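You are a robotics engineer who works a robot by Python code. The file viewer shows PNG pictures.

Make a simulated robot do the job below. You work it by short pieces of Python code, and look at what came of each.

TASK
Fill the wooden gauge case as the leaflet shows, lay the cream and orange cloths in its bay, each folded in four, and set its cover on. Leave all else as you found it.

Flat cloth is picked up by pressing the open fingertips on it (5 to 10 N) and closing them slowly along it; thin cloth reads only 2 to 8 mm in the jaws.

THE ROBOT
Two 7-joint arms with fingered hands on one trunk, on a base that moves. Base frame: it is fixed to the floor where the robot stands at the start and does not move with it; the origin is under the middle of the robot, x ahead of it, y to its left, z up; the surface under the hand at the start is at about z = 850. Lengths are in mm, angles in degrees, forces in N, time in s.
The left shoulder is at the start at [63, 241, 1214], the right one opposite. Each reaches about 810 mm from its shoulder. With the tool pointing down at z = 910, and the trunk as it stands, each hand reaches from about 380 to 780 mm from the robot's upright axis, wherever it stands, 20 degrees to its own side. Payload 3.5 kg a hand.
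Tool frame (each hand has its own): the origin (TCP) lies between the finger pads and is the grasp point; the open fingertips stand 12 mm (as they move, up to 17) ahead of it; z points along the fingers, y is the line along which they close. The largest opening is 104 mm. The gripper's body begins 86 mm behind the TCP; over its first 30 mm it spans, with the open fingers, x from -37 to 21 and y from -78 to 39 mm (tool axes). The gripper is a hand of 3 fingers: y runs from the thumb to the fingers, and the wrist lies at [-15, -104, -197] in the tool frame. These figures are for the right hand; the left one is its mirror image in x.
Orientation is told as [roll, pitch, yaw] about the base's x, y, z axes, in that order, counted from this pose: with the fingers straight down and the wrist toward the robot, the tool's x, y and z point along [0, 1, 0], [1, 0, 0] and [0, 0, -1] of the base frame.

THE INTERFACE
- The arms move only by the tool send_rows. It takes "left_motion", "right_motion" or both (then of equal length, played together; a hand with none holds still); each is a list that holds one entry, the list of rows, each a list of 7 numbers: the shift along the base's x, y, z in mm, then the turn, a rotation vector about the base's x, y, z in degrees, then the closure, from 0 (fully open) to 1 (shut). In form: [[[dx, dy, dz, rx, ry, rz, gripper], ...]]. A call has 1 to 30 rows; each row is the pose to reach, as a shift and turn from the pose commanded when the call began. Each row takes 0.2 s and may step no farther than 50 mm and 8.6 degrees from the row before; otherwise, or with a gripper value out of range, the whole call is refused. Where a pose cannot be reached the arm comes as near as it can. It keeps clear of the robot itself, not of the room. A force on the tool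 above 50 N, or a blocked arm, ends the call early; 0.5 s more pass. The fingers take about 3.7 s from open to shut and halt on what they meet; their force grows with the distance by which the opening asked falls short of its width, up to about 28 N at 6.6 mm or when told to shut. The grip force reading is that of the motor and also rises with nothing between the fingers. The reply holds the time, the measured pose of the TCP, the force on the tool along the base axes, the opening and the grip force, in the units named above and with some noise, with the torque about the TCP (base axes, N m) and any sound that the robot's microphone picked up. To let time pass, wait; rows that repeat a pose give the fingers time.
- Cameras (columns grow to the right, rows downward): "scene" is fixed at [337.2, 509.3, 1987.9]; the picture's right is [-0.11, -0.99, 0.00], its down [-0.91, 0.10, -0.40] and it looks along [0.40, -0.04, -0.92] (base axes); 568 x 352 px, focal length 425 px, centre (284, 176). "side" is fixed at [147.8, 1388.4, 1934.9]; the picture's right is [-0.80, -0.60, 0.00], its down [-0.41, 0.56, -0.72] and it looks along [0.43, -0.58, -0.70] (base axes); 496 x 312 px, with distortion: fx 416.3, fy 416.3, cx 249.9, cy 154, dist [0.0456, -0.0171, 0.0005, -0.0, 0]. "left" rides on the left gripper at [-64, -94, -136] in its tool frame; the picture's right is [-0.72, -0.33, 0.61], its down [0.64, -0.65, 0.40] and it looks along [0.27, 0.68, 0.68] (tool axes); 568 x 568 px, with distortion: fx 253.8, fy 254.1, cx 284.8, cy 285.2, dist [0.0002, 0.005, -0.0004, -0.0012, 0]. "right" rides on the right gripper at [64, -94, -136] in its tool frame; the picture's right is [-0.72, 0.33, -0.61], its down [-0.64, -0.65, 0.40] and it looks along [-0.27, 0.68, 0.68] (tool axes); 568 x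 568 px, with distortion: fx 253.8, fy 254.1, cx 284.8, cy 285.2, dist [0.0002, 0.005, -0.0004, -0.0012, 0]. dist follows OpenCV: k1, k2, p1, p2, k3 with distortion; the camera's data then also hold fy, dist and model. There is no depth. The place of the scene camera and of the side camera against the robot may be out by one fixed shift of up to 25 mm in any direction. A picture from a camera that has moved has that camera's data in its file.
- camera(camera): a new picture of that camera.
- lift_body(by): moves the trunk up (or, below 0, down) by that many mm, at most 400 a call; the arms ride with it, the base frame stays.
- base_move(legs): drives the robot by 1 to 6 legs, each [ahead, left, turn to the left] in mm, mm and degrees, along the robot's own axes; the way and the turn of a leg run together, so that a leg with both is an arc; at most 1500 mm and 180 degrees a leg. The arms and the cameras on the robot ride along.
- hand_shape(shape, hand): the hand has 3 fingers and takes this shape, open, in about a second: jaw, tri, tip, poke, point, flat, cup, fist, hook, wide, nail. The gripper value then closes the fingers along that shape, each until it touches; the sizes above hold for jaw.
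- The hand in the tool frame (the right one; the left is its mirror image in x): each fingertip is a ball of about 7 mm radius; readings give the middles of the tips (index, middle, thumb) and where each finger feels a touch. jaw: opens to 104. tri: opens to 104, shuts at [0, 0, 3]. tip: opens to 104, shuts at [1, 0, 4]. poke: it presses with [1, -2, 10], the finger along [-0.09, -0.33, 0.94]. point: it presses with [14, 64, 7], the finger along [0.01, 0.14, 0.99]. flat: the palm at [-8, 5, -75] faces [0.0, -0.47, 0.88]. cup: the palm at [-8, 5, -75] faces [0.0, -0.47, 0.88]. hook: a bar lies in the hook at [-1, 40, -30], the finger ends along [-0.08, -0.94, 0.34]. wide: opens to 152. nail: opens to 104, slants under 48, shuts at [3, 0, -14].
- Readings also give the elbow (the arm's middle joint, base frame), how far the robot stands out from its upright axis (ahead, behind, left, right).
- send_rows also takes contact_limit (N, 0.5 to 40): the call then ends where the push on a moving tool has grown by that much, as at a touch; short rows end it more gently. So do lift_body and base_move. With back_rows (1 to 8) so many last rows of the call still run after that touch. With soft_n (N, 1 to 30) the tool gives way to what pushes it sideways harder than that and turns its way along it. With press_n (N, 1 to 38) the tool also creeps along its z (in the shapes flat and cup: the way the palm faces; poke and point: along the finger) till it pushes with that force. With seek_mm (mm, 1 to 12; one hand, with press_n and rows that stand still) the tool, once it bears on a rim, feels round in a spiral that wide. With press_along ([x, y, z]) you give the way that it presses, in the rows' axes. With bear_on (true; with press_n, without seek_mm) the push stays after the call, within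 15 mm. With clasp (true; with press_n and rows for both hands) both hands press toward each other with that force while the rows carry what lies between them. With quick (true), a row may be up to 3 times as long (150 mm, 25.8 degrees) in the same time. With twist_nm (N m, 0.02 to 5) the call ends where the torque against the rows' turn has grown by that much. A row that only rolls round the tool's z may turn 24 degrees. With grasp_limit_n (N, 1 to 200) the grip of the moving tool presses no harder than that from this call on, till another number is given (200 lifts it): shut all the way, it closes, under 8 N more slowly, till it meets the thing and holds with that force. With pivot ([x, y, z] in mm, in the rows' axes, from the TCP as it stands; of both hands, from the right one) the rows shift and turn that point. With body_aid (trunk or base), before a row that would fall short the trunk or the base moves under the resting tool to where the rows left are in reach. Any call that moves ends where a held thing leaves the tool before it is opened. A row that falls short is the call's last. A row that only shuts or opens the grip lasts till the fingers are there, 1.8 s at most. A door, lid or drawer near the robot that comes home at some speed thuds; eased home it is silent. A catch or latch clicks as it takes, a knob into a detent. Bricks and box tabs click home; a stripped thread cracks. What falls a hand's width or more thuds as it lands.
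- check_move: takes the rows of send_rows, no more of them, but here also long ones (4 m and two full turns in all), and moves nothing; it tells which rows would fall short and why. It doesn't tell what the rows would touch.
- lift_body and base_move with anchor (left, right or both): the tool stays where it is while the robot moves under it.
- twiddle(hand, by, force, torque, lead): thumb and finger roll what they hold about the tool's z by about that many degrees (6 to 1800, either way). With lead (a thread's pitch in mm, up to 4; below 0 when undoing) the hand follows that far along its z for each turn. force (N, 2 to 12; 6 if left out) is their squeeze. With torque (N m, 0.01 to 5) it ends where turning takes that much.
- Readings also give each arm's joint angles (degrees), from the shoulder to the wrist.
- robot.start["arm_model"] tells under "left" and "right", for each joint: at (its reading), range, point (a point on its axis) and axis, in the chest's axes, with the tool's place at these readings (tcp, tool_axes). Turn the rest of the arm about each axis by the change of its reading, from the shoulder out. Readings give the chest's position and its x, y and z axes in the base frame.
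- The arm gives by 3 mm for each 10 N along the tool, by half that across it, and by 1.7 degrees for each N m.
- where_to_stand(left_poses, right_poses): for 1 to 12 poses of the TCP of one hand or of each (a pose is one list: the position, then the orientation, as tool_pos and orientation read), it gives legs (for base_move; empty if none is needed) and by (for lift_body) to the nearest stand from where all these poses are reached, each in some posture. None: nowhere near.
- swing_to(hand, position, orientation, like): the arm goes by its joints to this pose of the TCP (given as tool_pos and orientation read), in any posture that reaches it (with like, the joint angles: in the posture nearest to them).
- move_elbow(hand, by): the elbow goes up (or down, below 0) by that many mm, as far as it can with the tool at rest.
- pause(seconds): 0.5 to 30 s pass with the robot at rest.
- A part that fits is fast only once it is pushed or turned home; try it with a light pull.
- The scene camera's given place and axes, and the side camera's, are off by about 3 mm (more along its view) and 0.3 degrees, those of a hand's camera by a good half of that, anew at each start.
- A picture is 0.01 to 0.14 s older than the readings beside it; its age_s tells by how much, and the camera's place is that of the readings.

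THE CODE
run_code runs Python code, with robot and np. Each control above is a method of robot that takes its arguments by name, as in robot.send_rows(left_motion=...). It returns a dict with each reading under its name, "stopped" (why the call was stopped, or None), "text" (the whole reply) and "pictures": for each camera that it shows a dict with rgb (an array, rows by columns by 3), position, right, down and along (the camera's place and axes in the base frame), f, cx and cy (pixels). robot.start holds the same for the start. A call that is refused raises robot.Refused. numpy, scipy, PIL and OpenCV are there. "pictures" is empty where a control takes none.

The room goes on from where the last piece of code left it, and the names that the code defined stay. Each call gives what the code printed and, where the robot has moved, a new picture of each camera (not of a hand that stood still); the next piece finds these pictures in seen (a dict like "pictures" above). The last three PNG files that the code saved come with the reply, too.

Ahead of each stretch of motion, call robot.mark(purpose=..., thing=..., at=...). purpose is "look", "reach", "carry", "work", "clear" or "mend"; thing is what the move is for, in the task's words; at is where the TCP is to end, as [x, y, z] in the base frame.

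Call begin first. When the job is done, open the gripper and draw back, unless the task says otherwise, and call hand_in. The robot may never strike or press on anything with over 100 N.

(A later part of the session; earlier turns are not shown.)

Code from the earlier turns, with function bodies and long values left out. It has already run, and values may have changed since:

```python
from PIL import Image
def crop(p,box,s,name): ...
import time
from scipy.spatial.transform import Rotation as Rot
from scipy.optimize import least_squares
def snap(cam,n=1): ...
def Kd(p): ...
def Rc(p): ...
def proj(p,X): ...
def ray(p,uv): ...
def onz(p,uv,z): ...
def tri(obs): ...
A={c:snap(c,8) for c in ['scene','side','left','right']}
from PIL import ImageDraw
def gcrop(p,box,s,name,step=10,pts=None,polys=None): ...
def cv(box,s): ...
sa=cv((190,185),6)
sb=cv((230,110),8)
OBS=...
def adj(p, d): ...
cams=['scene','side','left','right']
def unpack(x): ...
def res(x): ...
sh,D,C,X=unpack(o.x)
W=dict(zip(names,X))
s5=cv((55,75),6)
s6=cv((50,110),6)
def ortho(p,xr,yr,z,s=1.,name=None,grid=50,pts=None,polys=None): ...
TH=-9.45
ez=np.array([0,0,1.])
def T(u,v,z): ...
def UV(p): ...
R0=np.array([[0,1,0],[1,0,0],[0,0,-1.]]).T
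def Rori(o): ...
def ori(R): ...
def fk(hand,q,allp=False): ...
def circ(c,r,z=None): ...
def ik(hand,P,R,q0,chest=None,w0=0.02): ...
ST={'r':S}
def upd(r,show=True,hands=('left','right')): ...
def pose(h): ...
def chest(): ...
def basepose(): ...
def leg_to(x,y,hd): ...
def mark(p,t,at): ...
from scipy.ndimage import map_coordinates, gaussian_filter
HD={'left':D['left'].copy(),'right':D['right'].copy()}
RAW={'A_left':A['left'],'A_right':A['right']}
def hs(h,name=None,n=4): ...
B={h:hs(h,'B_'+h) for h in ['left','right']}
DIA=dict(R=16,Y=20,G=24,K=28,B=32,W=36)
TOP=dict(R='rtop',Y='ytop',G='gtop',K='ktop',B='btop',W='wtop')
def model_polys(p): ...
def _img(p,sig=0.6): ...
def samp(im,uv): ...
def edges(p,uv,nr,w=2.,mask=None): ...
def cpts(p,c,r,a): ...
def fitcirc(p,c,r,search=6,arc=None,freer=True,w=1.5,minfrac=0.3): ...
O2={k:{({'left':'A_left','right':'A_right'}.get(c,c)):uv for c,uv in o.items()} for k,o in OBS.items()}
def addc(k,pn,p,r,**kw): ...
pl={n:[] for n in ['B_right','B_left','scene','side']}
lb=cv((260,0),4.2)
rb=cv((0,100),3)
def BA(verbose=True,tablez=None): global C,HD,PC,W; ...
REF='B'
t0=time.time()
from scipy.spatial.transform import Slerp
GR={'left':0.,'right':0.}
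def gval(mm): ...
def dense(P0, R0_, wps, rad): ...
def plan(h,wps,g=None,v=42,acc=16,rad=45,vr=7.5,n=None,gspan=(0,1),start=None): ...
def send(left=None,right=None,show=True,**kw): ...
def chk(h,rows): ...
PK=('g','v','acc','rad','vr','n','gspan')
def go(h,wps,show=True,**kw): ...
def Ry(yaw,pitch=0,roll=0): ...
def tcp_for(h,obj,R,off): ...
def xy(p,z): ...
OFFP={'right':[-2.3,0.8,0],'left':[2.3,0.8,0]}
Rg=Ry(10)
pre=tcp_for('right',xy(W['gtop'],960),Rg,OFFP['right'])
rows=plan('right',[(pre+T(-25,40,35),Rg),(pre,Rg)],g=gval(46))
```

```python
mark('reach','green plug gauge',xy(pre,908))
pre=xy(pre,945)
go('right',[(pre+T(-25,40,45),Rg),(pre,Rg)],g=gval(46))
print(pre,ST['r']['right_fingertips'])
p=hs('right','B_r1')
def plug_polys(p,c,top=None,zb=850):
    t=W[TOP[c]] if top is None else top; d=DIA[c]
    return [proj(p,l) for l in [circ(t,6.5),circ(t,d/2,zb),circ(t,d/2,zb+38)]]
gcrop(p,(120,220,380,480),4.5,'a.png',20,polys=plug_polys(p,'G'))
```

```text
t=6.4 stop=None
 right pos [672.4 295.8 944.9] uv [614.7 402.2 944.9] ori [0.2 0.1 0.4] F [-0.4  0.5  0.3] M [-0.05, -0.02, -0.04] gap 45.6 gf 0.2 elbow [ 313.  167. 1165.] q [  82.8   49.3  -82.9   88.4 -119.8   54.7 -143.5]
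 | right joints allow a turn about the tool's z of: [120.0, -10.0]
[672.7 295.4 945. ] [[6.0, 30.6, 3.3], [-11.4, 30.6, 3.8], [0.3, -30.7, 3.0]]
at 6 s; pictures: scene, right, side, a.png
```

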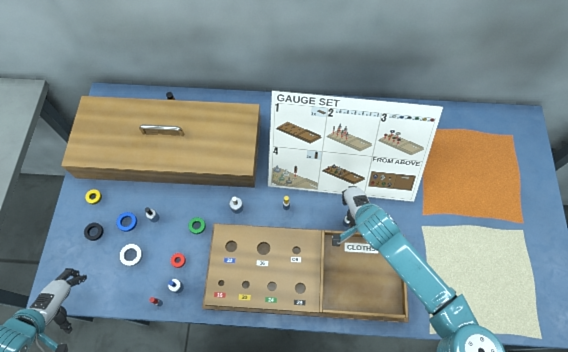

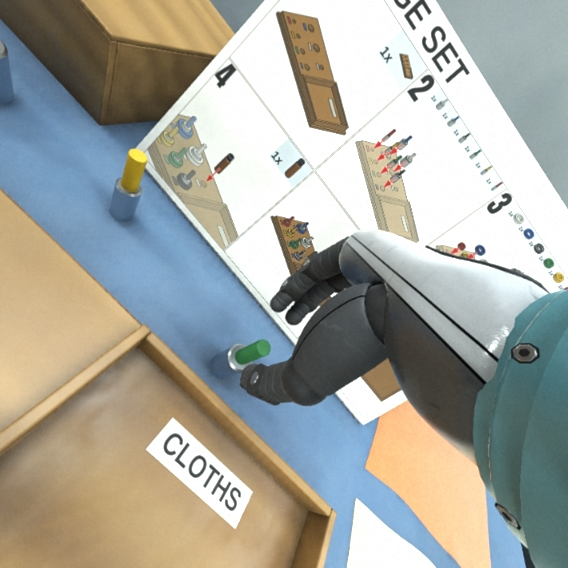

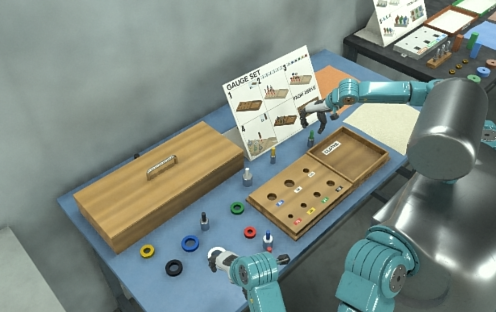

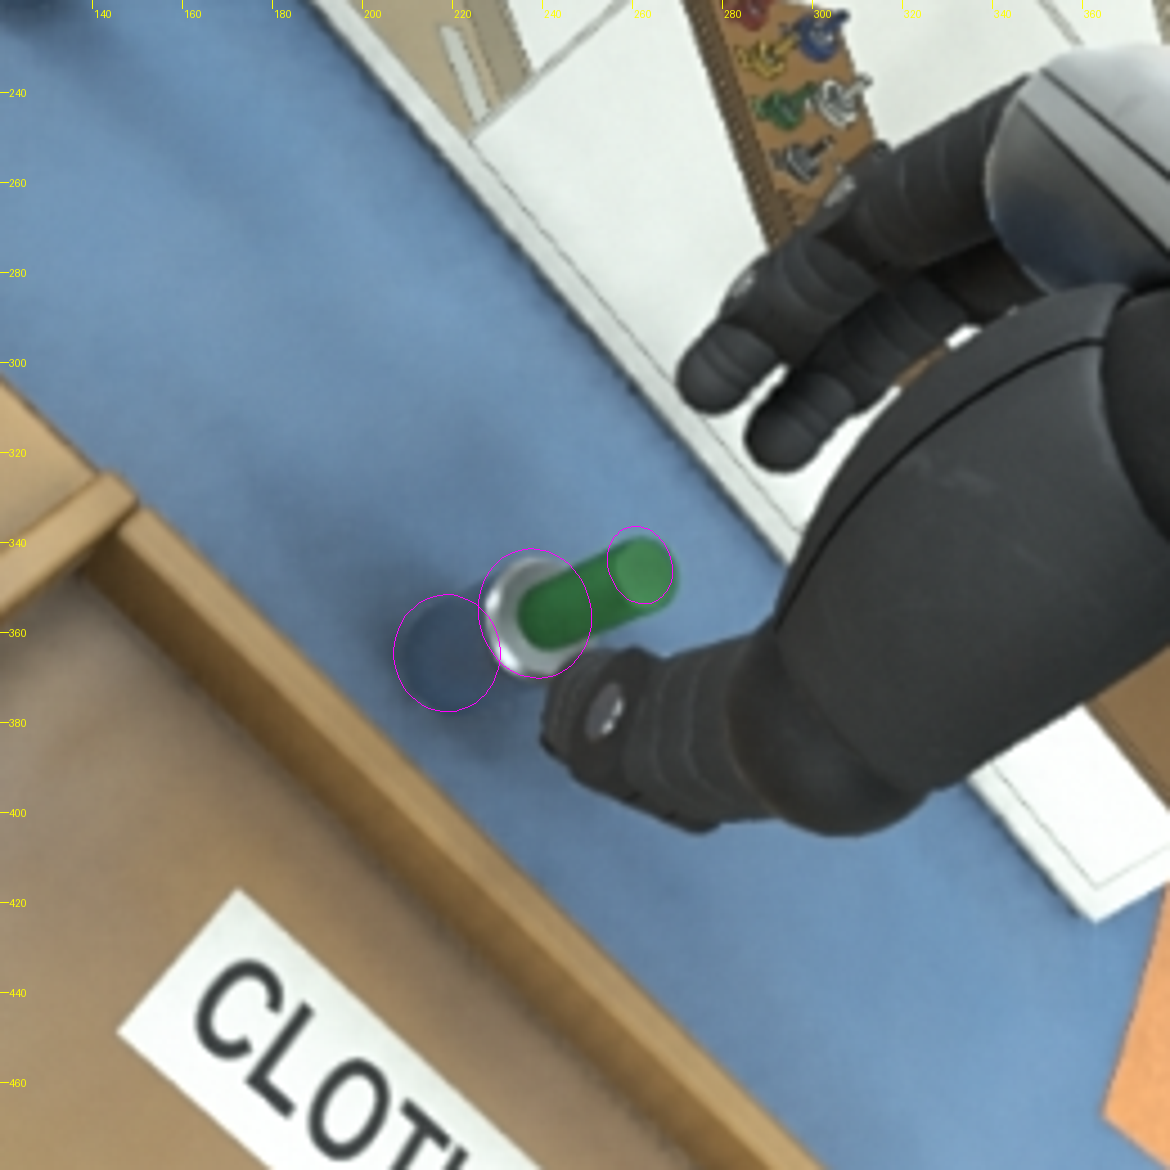

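```python
pG=p
def frame(ax):
    ax=ax/np.linalg.norm(ax); e1=np.cross([0,1.,0],ax); e1/=np.linalg.norm(e1); return e1,np.cross(ax,e1),ax
def cyl_feats(p,base,ax,r,z0,z1,parts=('side','top','bot'),n=14,m=24,ch=0.):
    # returns 3D points and 3D tangents of the outline of a cylinder seen from above
    e1,e2,ax=frame(ax); c=p['position']-base; cx,cy=c@e1,c@e2; rho=np.hypot(cx,cy); a0=np.arctan2(cy,cx); al=np.arccos(min(r/rho,0.999))
    P=[];Tn=[]
    def ring(a,z,rr): 
        P.append(base+z*ax+rr*(np.outer(np.cos(a),e1)+np.outer(np.sin(a),e2))); Tn.append(np.outer(-np.sin(a),e1)+np.outer(np.cos(a),e2))
    if 'side' in parts:
        for sg in(1,-1):
            a=a0+sg*al; z=np.linspace(z0+2,z1-2,n)
            P.append(base+np.outer(z,ax)+r*(np.cos(a)*e1+np.sin(a)*e2)); Tn.append(np.tile(ax*sg,(n,1)))
    if 'bot' in parts: ring(a0+np.linspace(-al,al,m)*0.92,z0+ch*.3,r-ch*.3)
    if 'top' in parts: ring(a0+np.pi+np.linspace(-1,1,m)*(np.pi-al)*0.95,z1-ch*.3,r-ch*.3)
    if 'topn' in parts: ring(a0+np.linspace(-al,al,m)*0.92,z1-ch*.3,r-ch*.3)
    return np.vstack(P),np.vstack(Tn)
def uvn(p,P,Tn):
    uv=proj(p,P); t=proj(p,P+0.1*Tn)-uv; n=np.c_[t[:,1],-t[:,0]]; return uv,n/np.linalg.norm(n,axis=1,keepdims=True)
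def fitmodel(items,x0,prior=None,ws=(2.5,1.5,1.0,1.0),gmin=3.):
    # items: list of (picture, fun(x)->(P,T), maskfun or None)
    x=np.array(x0,float)
    for w in ws:
        data=[]
        for p,fun,mk in items:
            uv,n=uvn(p,*fun(x)); e,g=edges(p,uv,n,w); k=g>gmin
            if mk is not None: k&=mk(p,uv)
            data.append((p,fun,e,n,k,np.minimum(1,g/12.)))
        def f(x):
            r=[(((proj(p,fun(x)[0])-e)*n).sum(1)*wt)[k]/0.25 for p,fun,e,n,k,wt in data]
            if prior is not None: r.append(prior(x))
            return np.concatenate(r)
        o=least_squares(f,x,loss='cauchy'); x=o.x
    cov=np.linalg.pinv(o.jac.T@o.jac)
    return x,np.sqrt(np.diag(cov)),data,np.median(np.abs(o.fun))*.25
def showfit(d,x,name,s=9,pad=22,extra=()):
    p,fun,e,n,k,wt=d; uv=proj(p,fun(x)[0]); al=np.vstack([uv]+[np.array(q) for q in extra]); lo=np.floor(al.min(0)-pad).astype(int); hi=np.ceil(al.max(0)+pad).astype(int)
    box=(lo[0],lo[1],hi[0],hi[1]); im=gcrop(p,box,s,None,10,polys=extra); dr=ImageDraw.Draw(im)
    for (u,v),kk in zip(uv,k):
        a,b=(u+.5-box[0])*s,(v+.5-box[1])*s; dr.ellipse([a-1.5,b-1.5,a+1.5,b+1.5],fill=(255,0,255) if kk else (255,128,0))
    if name: im.save(name)
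    return im
def cat(ims,name):
    Wd=sum(i.width for i in ims); H=max(i.height for i in ims); o=Image.new('RGB',(Wd,H)); x=0
    for i in ims: o.paste(i,(x,0)); x+=i.width
    o.save(name)
def join(*fs): return np.vstack([f[0] for f in fs]),np.vstack([f[1] for f in fs])
def plugf(p,base,ax,d,hb,ht,rh,ch=1.2,body=('side','bot','topn'),hand=('side','top','bot')):
    return join(cyl_feats(p,base,ax,d/2,0,hb,body,ch=ch),cyl_feats(p,base,ax,rh,hb,ht,hand,ch=0.6))
ims=[]
for c,pp in [('G',pG),('Y',pG),('R',adj(RAW['B_left'],HD['left'])),('K',adj(RAW['B_right'],HD['right']))]:
    t=W[TOP[c]]
    fun=lambda x,pp=pp,c=c: plugf(pp,np.array([x[0],x[1],850.]),ez,x[5],x[2],x[3],x[4])
    x,sd,data,e=fitmodel([(pp,fun,None)],[t[0],t[1],38,74,6.3,DIA[c]]); print(c,np.round(x,2).tolist(),np.round(sd,2).tolist(),e,t)
    ims.append(showfit(data[0],x,None,s=6,pad=10))
cat(ims,'a.png')
gcrop(pG,(130,0,568,300),3.2,'b.png',0)
```

```text
code17:7: RuntimeWarning: invalid value encountered in arccos
  e1,e2,ax=frame(ax); c=p['position']-base; cx,cy=c@e1,c@e2; rho=np.hypot(cx,cy); a0=np.arctan2(cy,cx); al=np.arccos(min(r/rho,0.999))
G [673.43, 291.08, 38.22, 73.48, 6.34, 24.33] [0.21, 0.15, 0.4, 0.38, 0.05, 0.23] 0.14896042495740566 [673.5 293.1 923.7]
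Y [736.87, 452.8, 39.3, 73.96, 6.28, 19.63] [0.19, 0.11, 0.28, 0.21, 0.04, 0.12] 0.13118123998393122 [738.7 455.6 923.5]
R [508.96, 810.55, 39.86, 74.17, 6.42, 15.87] [0.11, 0.12, 0.27, 0.22, 0.04, 0.09] 0.13569637396175904 [509.  809.9 923.6]
K [744.53, 827.46, 39.51, 74.16, 6.31, 27.76] [0.24, 0.11, 0.28, 0.24, 0.05, 0.14] 0.13559838084676196 [744.1 827.5 923.7]
at 6 s; pictures: a.png, b.png
```

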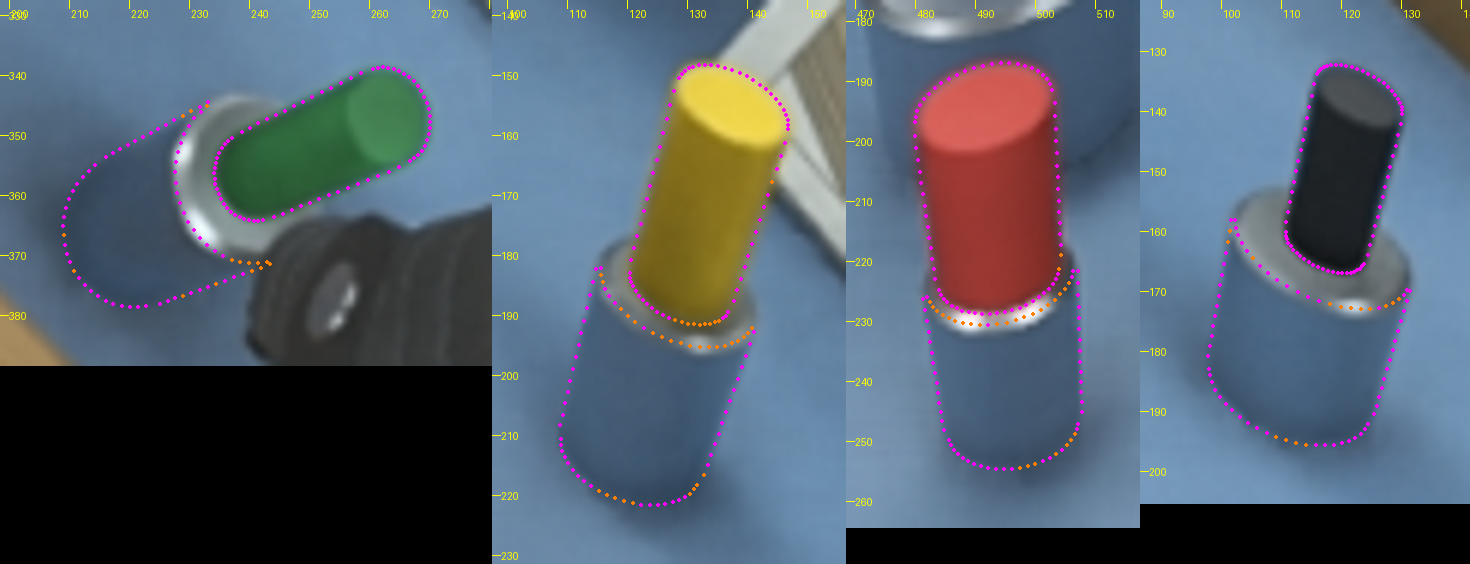

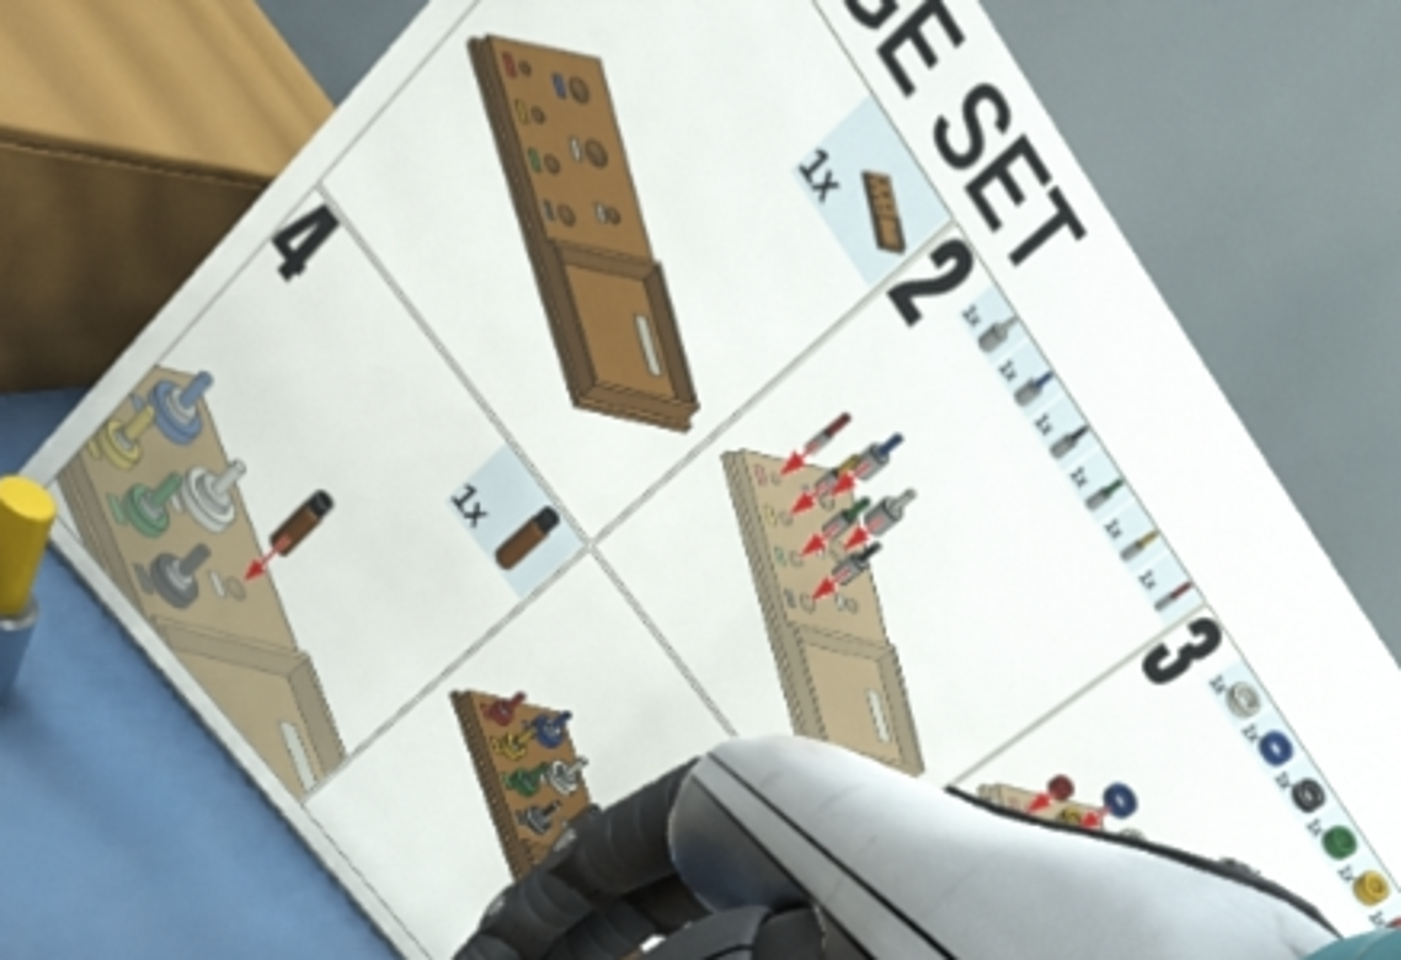

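```python
def tipworld(p): return p['tcp']+np.array(p['tips'])@p['Rt'].T
def sphere_feats(p,c,r,a):
    v=c-p['position']; e1,e2,ax=frame(v)
    return c+r*(np.outer(np.cos(a),e1)+np.outer(np.sin(a),e2)),np.outer(-np.sin(a),e1)+np.outer(np.cos(a),e2)
aa=np.linspace(0,2*np.pi,40)
ims=[]
for nm in ['B_r1','B_right','B_left']:
    raw=RAW[nm]; q=adj(raw,HD[raw['hand']]); tw=tipworld(raw); c=proj(q,tw[:2]).mean(0).astype(int)
    ims.append(gcrop(q,(c[0]-25,c[1]-25,c[0]+25,c[1]+25),9,None,10,polys=[proj(q,sphere_feats(q,t,7,aa)[0]) for t in tw[:2]]))
cat(ims,'a.png')
gcrop(pG,(120,310,380,568),5,'b.png',20,pts=[proj(pG,W[k])[0] for k in ['cTL','cTR','cBR','cBL','rimFR','lfBR','crFL','orNL']])
```

```text
at 6 s; pictures: a.png, b.png
```

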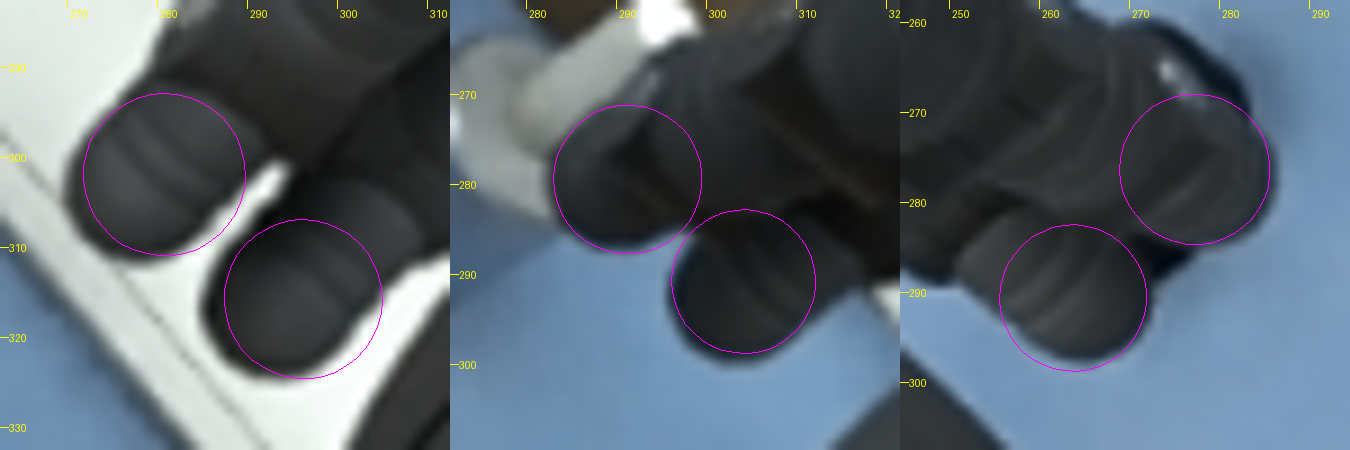

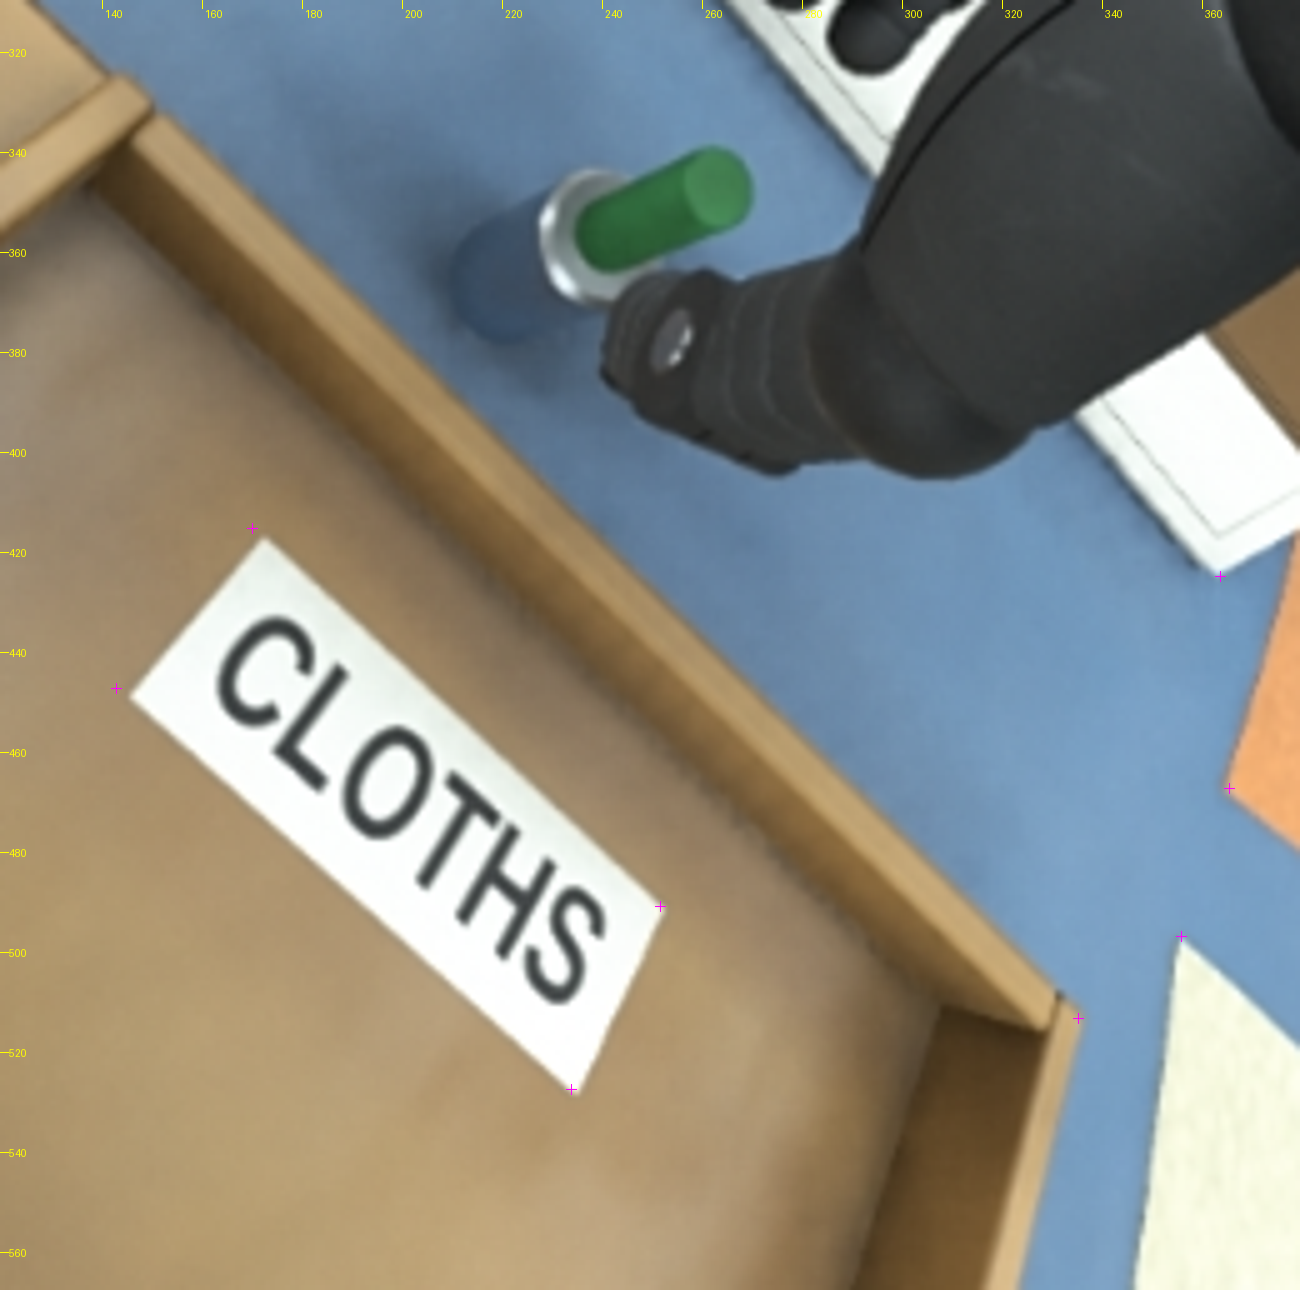

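```python
r1=cv((120,310),5)
for k,uv in dict(cTL=(263,535),cTR=(667,909),cBR=(578,1095),cBL=(128,696),rimFR=(1083,1015),lfBR=(1218,576),crFL=(1180,935),orNL=(1226,792)).items(): O2[k]['B_r1']=r1(*uv)
PD=dict(hb=39.7,ht=74.1,rh=6.35)
def fitplug_table(p,c,zb=850.,mk=None):
    t=W[TOP[c]]; fun=lambda x: plugf(p,np.array([x[0],x[1],zb]),ez,DIA[c],PD['hb'],PD['ht'],PD['rh'],body=('side','bot'))
    x,sd,data,e=fitmodel([(p,fun,mk)],t[:2]); return x,sd,data,e
for c,pn in [('G','B_r1'),('Y','B_r1'),('R','B_left'),('K','B_left'),('K','B_right'),('B','B_left'),('B','B_right'),('G','A_right'),('G','A_left'),('Y','A_left')]:
    q=adj(RAW[pn],HD[RAW[pn]['hand']]); t=W[TOP[c]]
    fun=lambda x: cyl_feats(q,np.array([x[0],x[1],850.]),ez,6.35,40,74.1,('side','top'),ch=.6)
    x,sd,data,e=fitmodel([(q,fun,None)],t[:2]); uv=proj(q,[x[0],x[1],924.1])[0]
    print(c,pn,x,uv,O2[TOP[c]].get(pn),e); O2[TOP[c]][pn]=uv
BA()
```

```text
G B_r1 [673.  291.4] [263.6 346.7] None 0.09264229340120331
Y B_r1 [736.7 452.6] [138. 155.] None 0.12641587586584643
R B_left [509.  810.4] [491.2 194.2] (491.6428571428571, 194.26190476190476) 0.10150818385084562
K B_left [744.8 827.9] [307.3 156.2] (308.07142857142856, 156.4047619047619) 0.0809663478490968
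K B_right [744.6 827.4] [123.3 137.3] (122.83333333333333, 137.5) 0.11931766176630387
B B_left [545.  764.5] [490.5 134.2] (490.69047619047615, 134.02380952380952) 0.12188808028483653
B B_right [545.4 763.6] [ 30.4 339.1] (30.5, 339.16666666666663) 0.10175196108098852
G A_right [673.  289.9] [158.7 108.5] (158.2878787878788, 108.5909090909091) 0.1188671625785295
G A_left [674.  290.4] [279.9 150.2] (280.33333333333337, 150.05555555555554) 0.12813615869446016
Y A_left [728.7 450.5] [211.8 207.1] (210.88888888888889, 205.88888888888889) 0.10556368445820874
[ 1.  -7.8 12. ] 53.05749017340021 stands {'A': [-0.83, -0.46, 0.02], 'B': [0.0, 0.0, -0.0]}
scene [1.46, 0.75, 1.55, 0.18, 0.11, 0.14]
side [-1.15, -0.61, -3.89, -0.1, 0.16, 0.05]
left [1.03, 0.96, 1.33, -0.01, -0.0, -0.03]
right [1.52, -1.52, -2.14, -0.09, -0.11, -0.13]
cTL [616.8 306.7 861.2] [558.1 403.8 861.2] maxerr 0.4
cTR [601.9 217.3 861.3] [558.1 313.2 861.3] maxerr 1.4
cBR [578.1 221.5 861.4] [533.9 313.4 861.4] maxerr 0.3
cBL [593.1 310.6 861.2] [534.  403.7 861.2] maxerr 0.4
gtop [674.6 290.3 923.3] [617.8 397.1 923.3] maxerr 0.3
ytop [739.6 453.8 922.7] [655.  569.1 922.7] maxerr 1.1
wtop [751.4 594.4 923.1] [643.6 709.7 923.1] maxerr 0.6
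rimFR [614.3 149.8 887.5] [581.4 248.6 887.5] maxerr 0.6
lfBR [716.6  89.1 854.2] [692.3 205.5 854.2] maxerr 0.2
lfBL [806.7 499.6 853.4] [713.8 625.2 853.4] maxerr 0.1
crFL [643.7  83.4 849.9] [621.3 188.  849.9] maxerr 0.3
orNL [675.1  73.  850. ] [654.  182.8 850. ] maxerr 0.5
orNR [ 623.5 -205.2  849.9] [ 648.7 -100.   849.9] maxerr 0.5
orFR [ 898.8 -263.2  850.2] [ 929.8 -112.1  850.2] maxerr 0.1
lfTR [ 863.2   57.7 1114.7] [ 842.   198.6 1114.7] maxerr 0.2
crNL [362.8 127.6 850.2] [336.9 185.4 850.2] maxerr 0.2
plNR [396.1 177.8 858.8] [361.5 240.5 858.8] maxerr 0.0
hB [634.  613.6 878.5] [524.7 709.3 878.5] maxerr 0.2
hW [619.7 527.9 878.5] [524.6 622.5 878.5] maxerr 0.0
hO [605.  441.1 878.5] [524.3 534.4 878.5] maxerr 0.2
hR [539.9 644.7 878.5] [426.7 724.6 878.5] maxerr 0.0
hY [529.2 581.6 878.5] [426.6 660.6 878.5] maxerr 0.2
hG [517.9 514.6 878.5] [426.3 592.6 878.5] maxerr 0.1
hK [505.8 442.6 878.5] [426.2 519.6 878.5] maxerr 0.1
rY [ 824.8 1001.   862.3] [ 649.2 1122.9  862.3] maxerr 0.1
rK [720.1 992.9 862.3] [ 547.4 1097.7  862.3] maxerr 0.4
rB [739.6 902.9 862.3] [ 581.4 1012.   862.3] maxerr 0.2
rW [643.7 887.4 862.3] [489.3 981.  862.3] maxerr 0.2
rG [708.  708.  862.4] [582.1 814.6 862.4] maxerr 0.1
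rR [615.9 760.5 862.3] [482.7 851.3 862.3] maxerr 0.1
ktop [745.8 827.4 923.5] [599.8 938.7 923.5] maxerr 0.1
btop [545.7 763.5 923.2] [413.  842.8 923.2] maxerr 0.5
rtop [509.4 809.8 923.3] [369.5 882.4 923.3] maxerr 0.2
cvFL [1116.5 1025.2  938.6] [ 933.1 1194.6  938.6] maxerr 0.2
cvFR [1034.3  503.   938.3] [937.7 666.  938.3] maxerr 0.1
cvNL [ 891.  1061.2  937.3] [ 704.7 1193.1  937.3] maxerr 0.2
cvNR [808.1 538.6 936.9] [708.7 664.  936.9] maxerr 0.3
vial [1109.5  771.   919.1] [967.8 942.7 919.1] maxerr 0.2
blkFL [700.2 654.3 878.4] [583.3 760.4 878.4] maxerr 1.3
blkNL [490.5 690.1 878.5] [370.6 761.2 878.5] maxerr 0.2
at 6 s; pictures: none, as the robot has not moved
```

```python
O2['ytop'].pop('A_left')
ZT=849.4
q=adj(RAW['B_r1'],HD['right'])
def fithandle(q,c,zb=None,mk=None):
    zb=ZT if zb is None else zb
    fun=lambda x: cyl_feats(q,np.array([x[0],x[1],zb]),ez,6.35,40,74.1,('side','top'),ch=.6)
    x,sd,data,e=fitmodel([(q,fun,mk)],W[TOP[c]][:2]); print('handle',c,x,'model',W[TOP[c]][:2],'e %.2f'%e,data[0][4].mean()); return x
x=fithandle(q,'G')
OFFP={'right':[-2.5,0.5,0],'left':[2.5,0.5,0]}
gp=tcp_for('right',xy(x,906),Rg,OFFP['right'])
mark('reach','green plug gauge',gp)
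go('right',[(gp,Rg)],g=gval(30),acc=10)
rows=[[0,0,0,0,0,0,1.0]]
send(right=rows,grasp_limit_n=20)
print(ST['r']['right_fingertips'])
p=hs('right'); gcrop(p,(190,270,330,410),8,'a.png',10)
```

```text
handle G [674.2 290.4] model [674.6 290.3] e 0.11 1.0
t=7.8 stop=None
 right pos [673.8 293.7 905.7] uv [616.4 400.3 905.7] ori [-0.4  0.1  0.5] F [-0.2  0.2  0.7] M [-0.01, 0.03, -0.01] gap 28.9 gf 0.0 elbow [ 315.  173. 1149.] q [  79.1   47.8  -84.1   85.4 -123.2   50.4 -142.8]
 | right joints allow a turn about the tool's z of: [110.0, -10.0]
t=9.5 stop=None
 right pos [673.8 293.6 905.9] uv [616.5 400.2 905.9] ori [-0.4  0.1  0.5] F [-0.2  0.4  0.8] M [-0.04, 0.03, -0.03] gap 2.0 gf 18.8 elbow [ 315.  172. 1149.] q [  79.1   47.8  -84.1   85.4 -123.2   50.4 -142.8]
 | left_mean force: [-0.1, -0.03, 0.52] ; right_mean force: [-0.13, 0.42, 0.92] ; right joints allow a turn about the tool's z of: [110.0, -10.0]
[[3.0, 2.0, 3.4], [-11.4, 3.4, 0.9], [-2.1, -4.8, 0.7]]
at 10 s; pictures: scene, right, side, a.png
```

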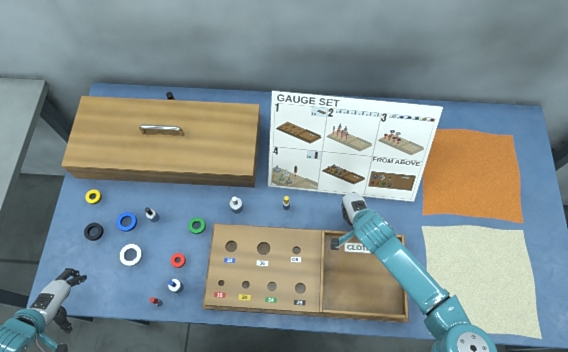

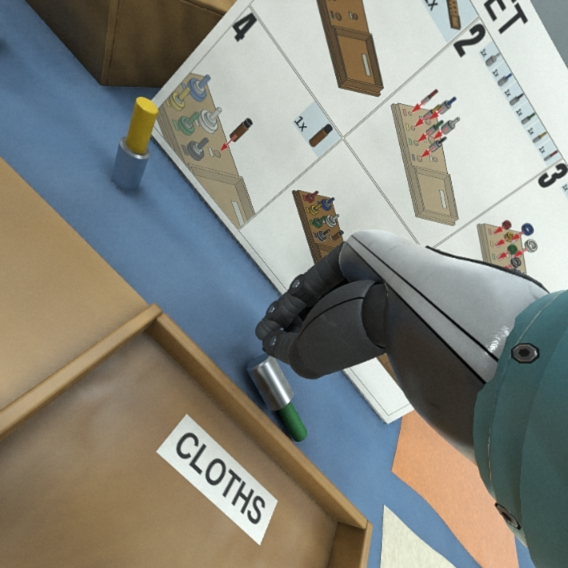

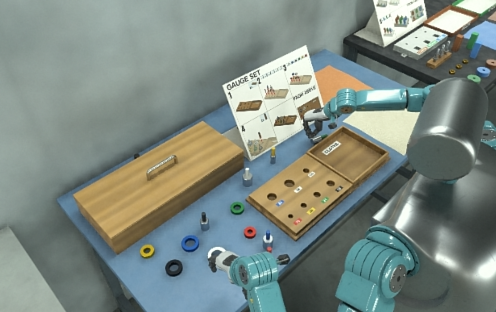

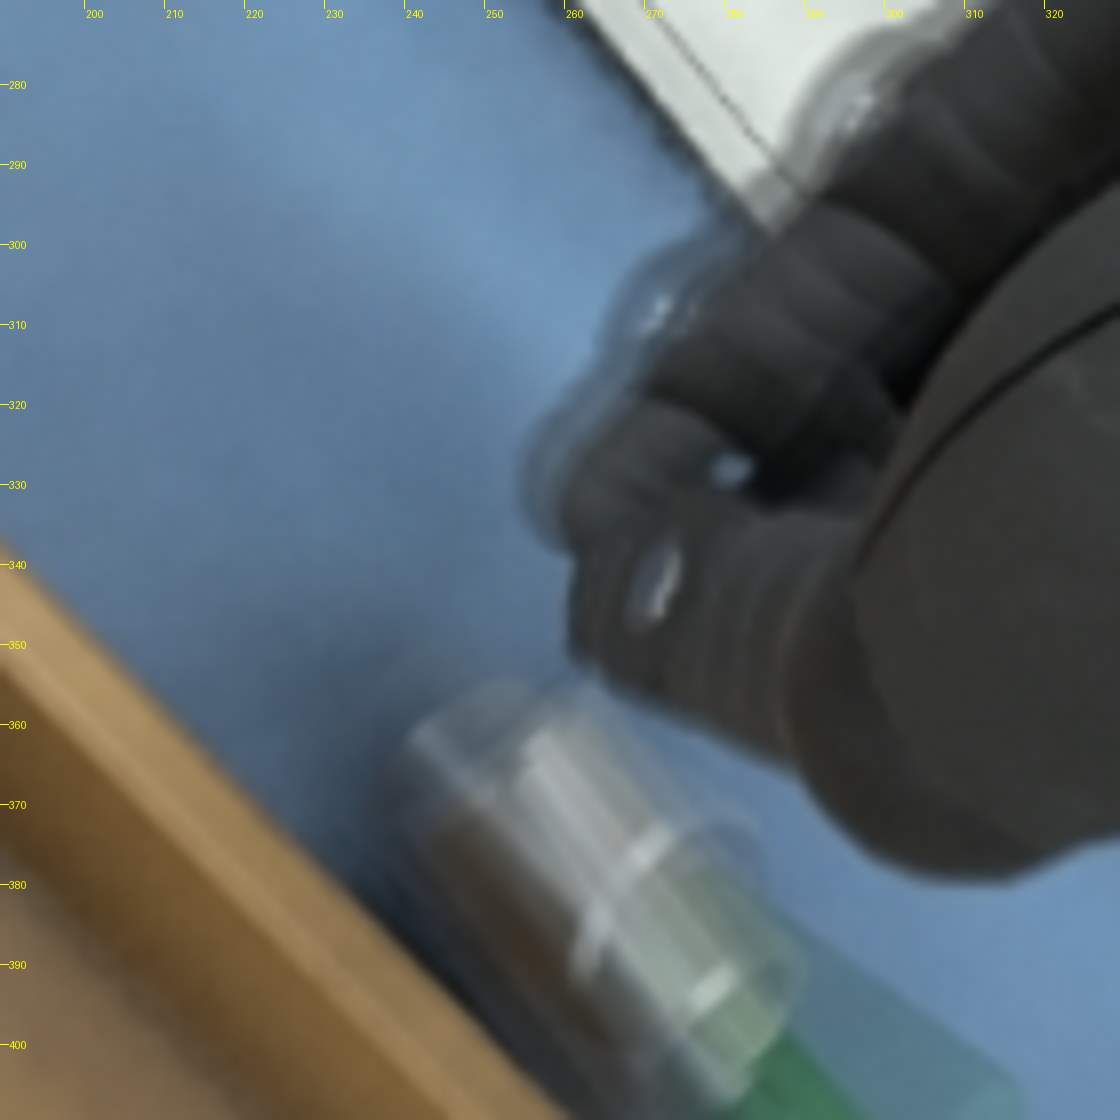

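```python
r=robot.camera(camera='right'); print(r.keys(), r['text'])
p=hs('right','B_r2'); gcrop(p,(200,300,380,500),6,'a.png',10)
sc=adj(snap('scene',4),np.zeros(6)); 
def fixed(cam,n=4):
    p=snap(cam,n); q=dict(C[cam]); q={k:v for k,v in q.items() if not k.startswith('_g')}; q['rgb']=p['rgb']; q['f32']=p['f32']; return q
gcrop(fixed('side'),(270,90,380,170),10,'b.png',10)
```

```text
dict_keys(['stopped', 'text', 'taken', 'pictures']) taken
at 11 s; pictures: a.png, b.png
```

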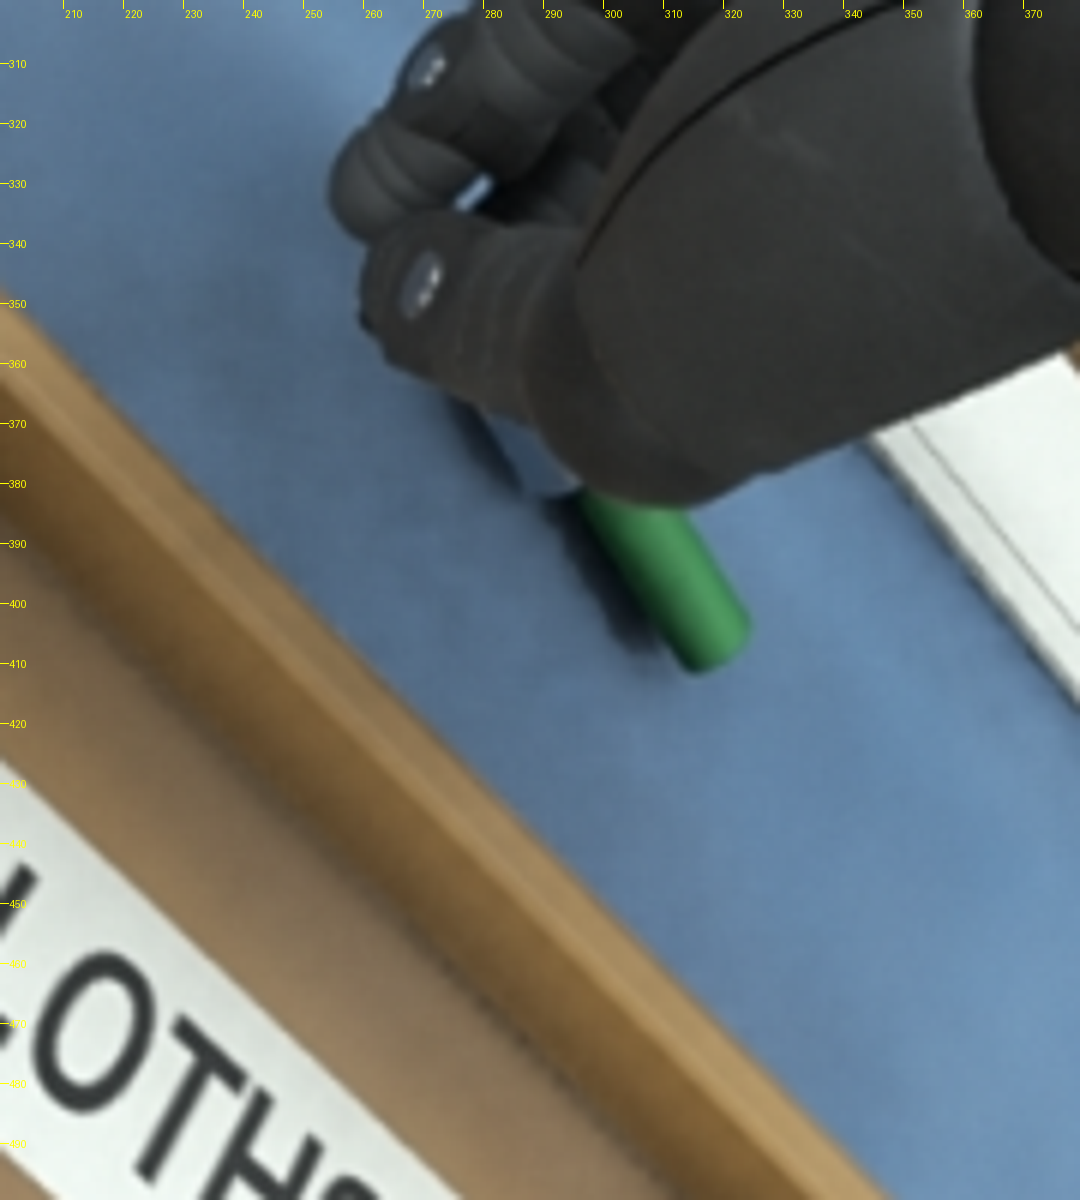

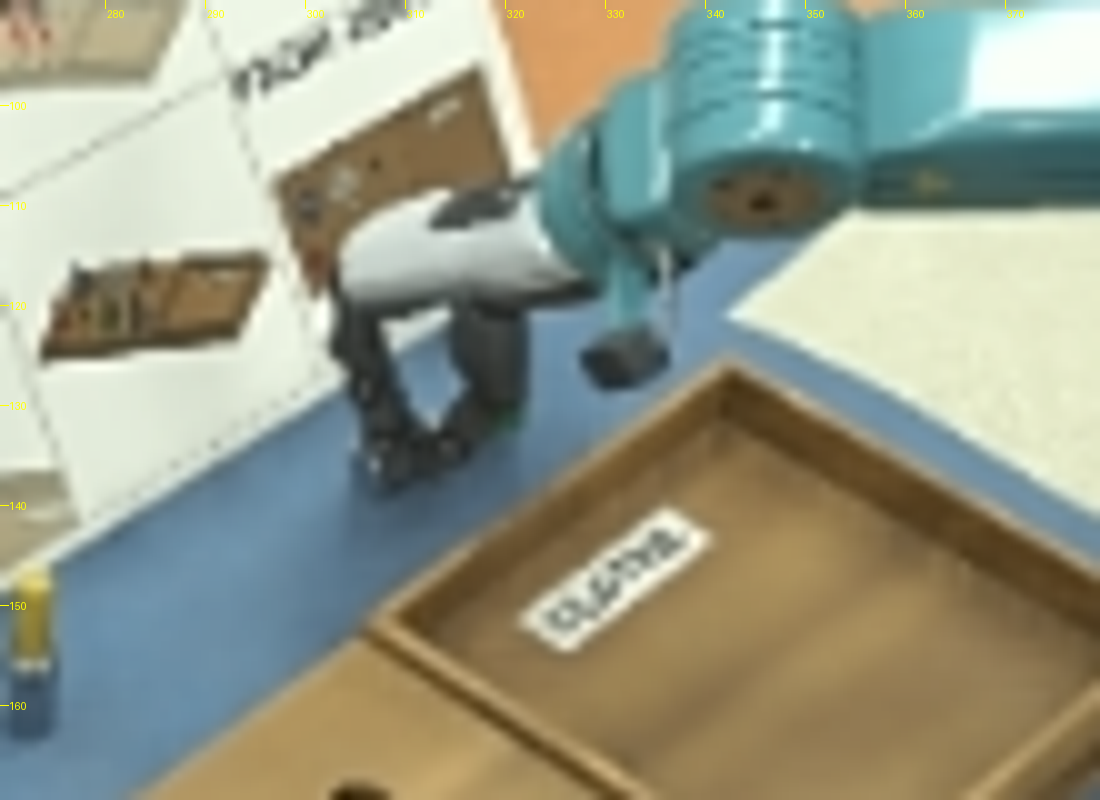

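```python
p2=hs('right','B_r2'); print(np.abs(p2['f32']-p['f32'])[370:420,280:330].mean())
def lyingf(q,x,parts_h=('side','top'),body=False):
    ax=np.array([np.cos(np.radians(x[2])),np.sin(np.radians(x[2])),0]); base=np.array([x[0],x[1],ZT+12])
    f=[cyl_feats(q,base,ax,6.35,46 if not body else 40,74.1,('side',),ch=.6)]
    e1,e2,_=frame(ax); a=np.linspace(0,2*np.pi,40,endpoint=False)
    rad=np.outer(np.cos(a),e1)+np.outer(np.sin(a),e2); tn=np.outer(-np.sin(a),e1)+np.outer(np.cos(a),e2)
    c=q['position']-(base+74.1*ax); cr=c-ax*(c@ax); cr/=np.linalg.norm(cr); sg=-1 if c@ax>0 else 1
    a0=np.arctan2(sg*cr@e2,sg*cr@e1); a=a0+np.linspace(-1.3,1.3,20)
    f.append((base+74.0*ax+6.2*(np.outer(np.cos(a),e1)+np.outer(np.sin(a),e2)),np.outer(-np.sin(a),e1)+np.outer(np.cos(a),e2)))
    if body: f.append(cyl_feats(q,base,ax,12,0,39.7,('side',)))
    return join(*f)
e=onz(p2,(319.5,406.5),ZT+12); b=onz(p2,(305,384),ZT+12); d=(e-b)/np.linalg.norm(e-b); print(UV(e),UV(b))
x0=np.r_[(e-74*d)[:2],np.degrees(np.arctan2(d[1],d[0]))]
xl,sd,data,er=fitmodel([(p2,lambda x:lyingf(p2,x),None)],x0); print(x0,xl,sd,er,UV([xl[0],xl[1],0]),xl[2]-TH)
showfit(data[0],xl,'a.png')
```

```text
3.8104334
[635.2 309.2 861.4] [640.3 333.3 861.4]
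[ 704.3  269.6 -111.4] [ 705.8  269.  -113.2] [0.6 0.3 0.6] 0.11202200230164623 [652.1 381.2   0. ] -103.73238585899223
at 11 s; pictures: a.png
```

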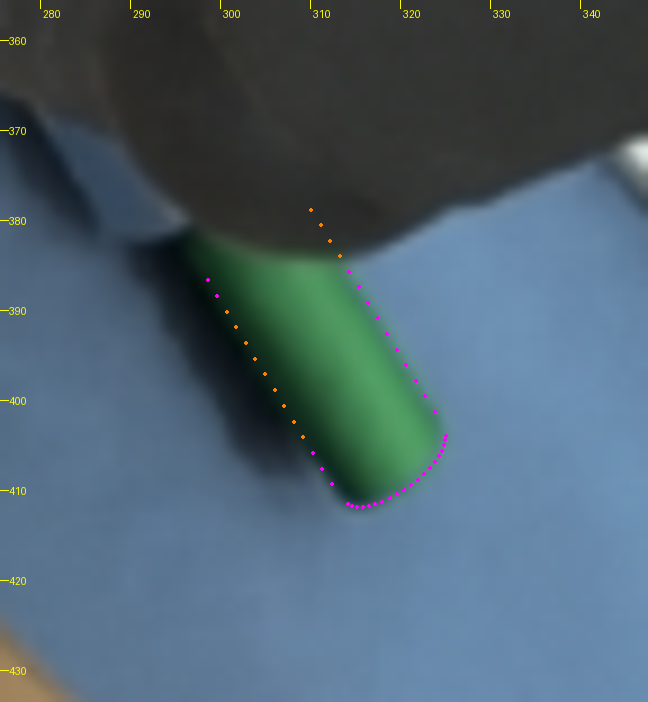

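```python
def longrows(h,wps,g=0.5):
    P0,R0_=pose(h); return [[float(x) for x in np.r_[np.array(P)-P0,np.degrees(Rot.from_matrix(R@R0_.T).as_rotvec()),g]] for P,R in wps]
def chkw(h,wps,label=''):
    r=robot.check_move(**{h+'_motion':[longrows(h,wps)]}); print(label,'->',r['text'].replace('\n',' | '))
axl=np.array([np.cos(np.radians(xl[2])),np.sin(np.radians(xl[2])),0]); gl=np.array([xl[0],xl[1],ZT+12])+26*axl
yaw0=xl[2]-TH+90
Ra=Ry(yaw0,0,35)
for yw in [-14,15,40,60,80]:
    Rb=Ry(yw,0,-55)
    chkw('right',[(gl+[0,0,60],Ra),(gl,Ra),(gl+[0,0,90],Ra),(xy(T(520,480,0),970),Ry((yaw0+yw)/2,0,-10)),(xy(W['hG'],935),Rb),(xy(W['hG'],895),Rb)],'yaw %d'%yw)
```

```text
yaw -14 -> every row is in reach | right fingertips at the last pose, as now bent (base frame): [[519.0, 514.0, 887.0], [519.0, 504.0, 902.0], [514.0, 515.0, 897.0]]
yaw 15 -> every row is in reach | right fingertips at the last pose, as now bent (base frame): [[519.0, 515.0, 887.0], [524.0, 506.0, 902.0], [514.0, 512.0, 897.0]]
yaw 40 -> every row is in reach | right fingertips at the last pose, as now bent (base frame): [[519.0, 515.0, 887.0], [527.0, 509.0, 902.0], [515.0, 511.0, 897.0]]
yaw 60 -> right hand would fall short: row 6 (row 6: joint 3, 5 at its end (1 is at the shoulder); short by 21.0 mm and 0.0 degrees; another posture of the arm reaches the last pose; with body_aid the robot looks for a place from which the rows are in reach) | right fingertips at the last pose, as now bent (base frame): [[518.0, 515.0, 887.0], [528.0, 512.0, 902.0], [516.0, 510.0, 897.0]]
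yaw 80 -> right hand would fall short: row 5, 6 (row 5: joint 5, 7 at its end (1 is at the shoulder); short by 58.0 mm and 24.0 degrees; another posture of the arm reaches the last pose; with body_aid the robot looks for a place from which the rows are in reach) | right fingertips at the last pose, as now bent (base frame): [[518.0, 515.0, 887.0], [528.0, 516.0, 902.0], [518.0, 510.0, 897.0]]
at 11 s; pictures: scene, side
```

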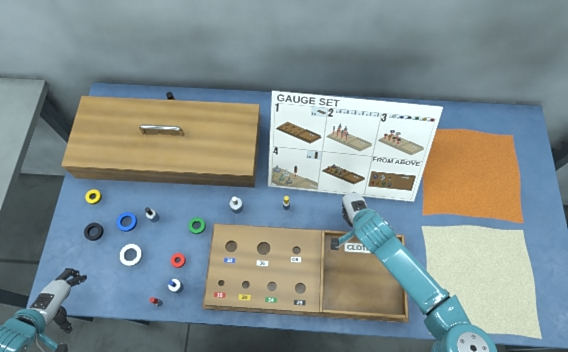

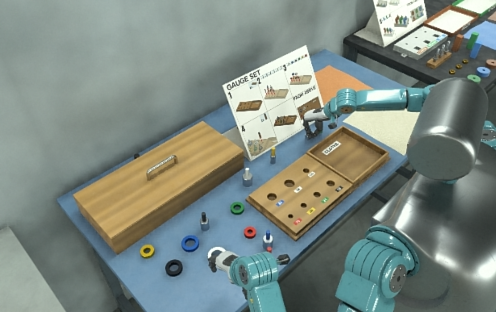

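```python
gp=tcp_for('right',gl+[0,0,1.0],Ra,[-2.0,0,3.0])
mark('mend','green plug gauge (tipped over)',gp)
go('right',[(gp+[0,0,42],Ra)],g=gval(48),n=10)
print(ST['r']['right_fingertips'])
p=hs('right','B_r3')
xl2,sd,data,er=fitmodel([(p,lambda x:lyingf(p,x,body=True),None)],xl); print(xl,xl2,sd,er)
showfit(data[0],xl2,'a.png',pad=50,s=7)
```

```text
t=13.2 stop=None
 right pos [695.4 244.5 907.8] uv [645.8 355.4 907.8] ori [ 35.1  -0.2 -23. ] F [0.2 0.8 0.2] M [-0.09, 0.1, -0.14] gap 48.6 gf 0.1 elbow [ 277.  156. 1123.] q [  67.4   53.6  -72.7   72.8  -95.9   29.5 -141.7]
 | right joints allow a turn about the tool's z of: [90.0, 0.0]
[[6.1, 31.2, 4.4], [-10.9, 30.0, 4.4], [0.3, -31.7, 3.2]]
[ 705.8  269.  -113.2] [ 704.1  267.7 -112.2] [0.2 0.1 0.3] 0.0987364684418161
at 13 s; pictures: scene, right, side, a.png
```

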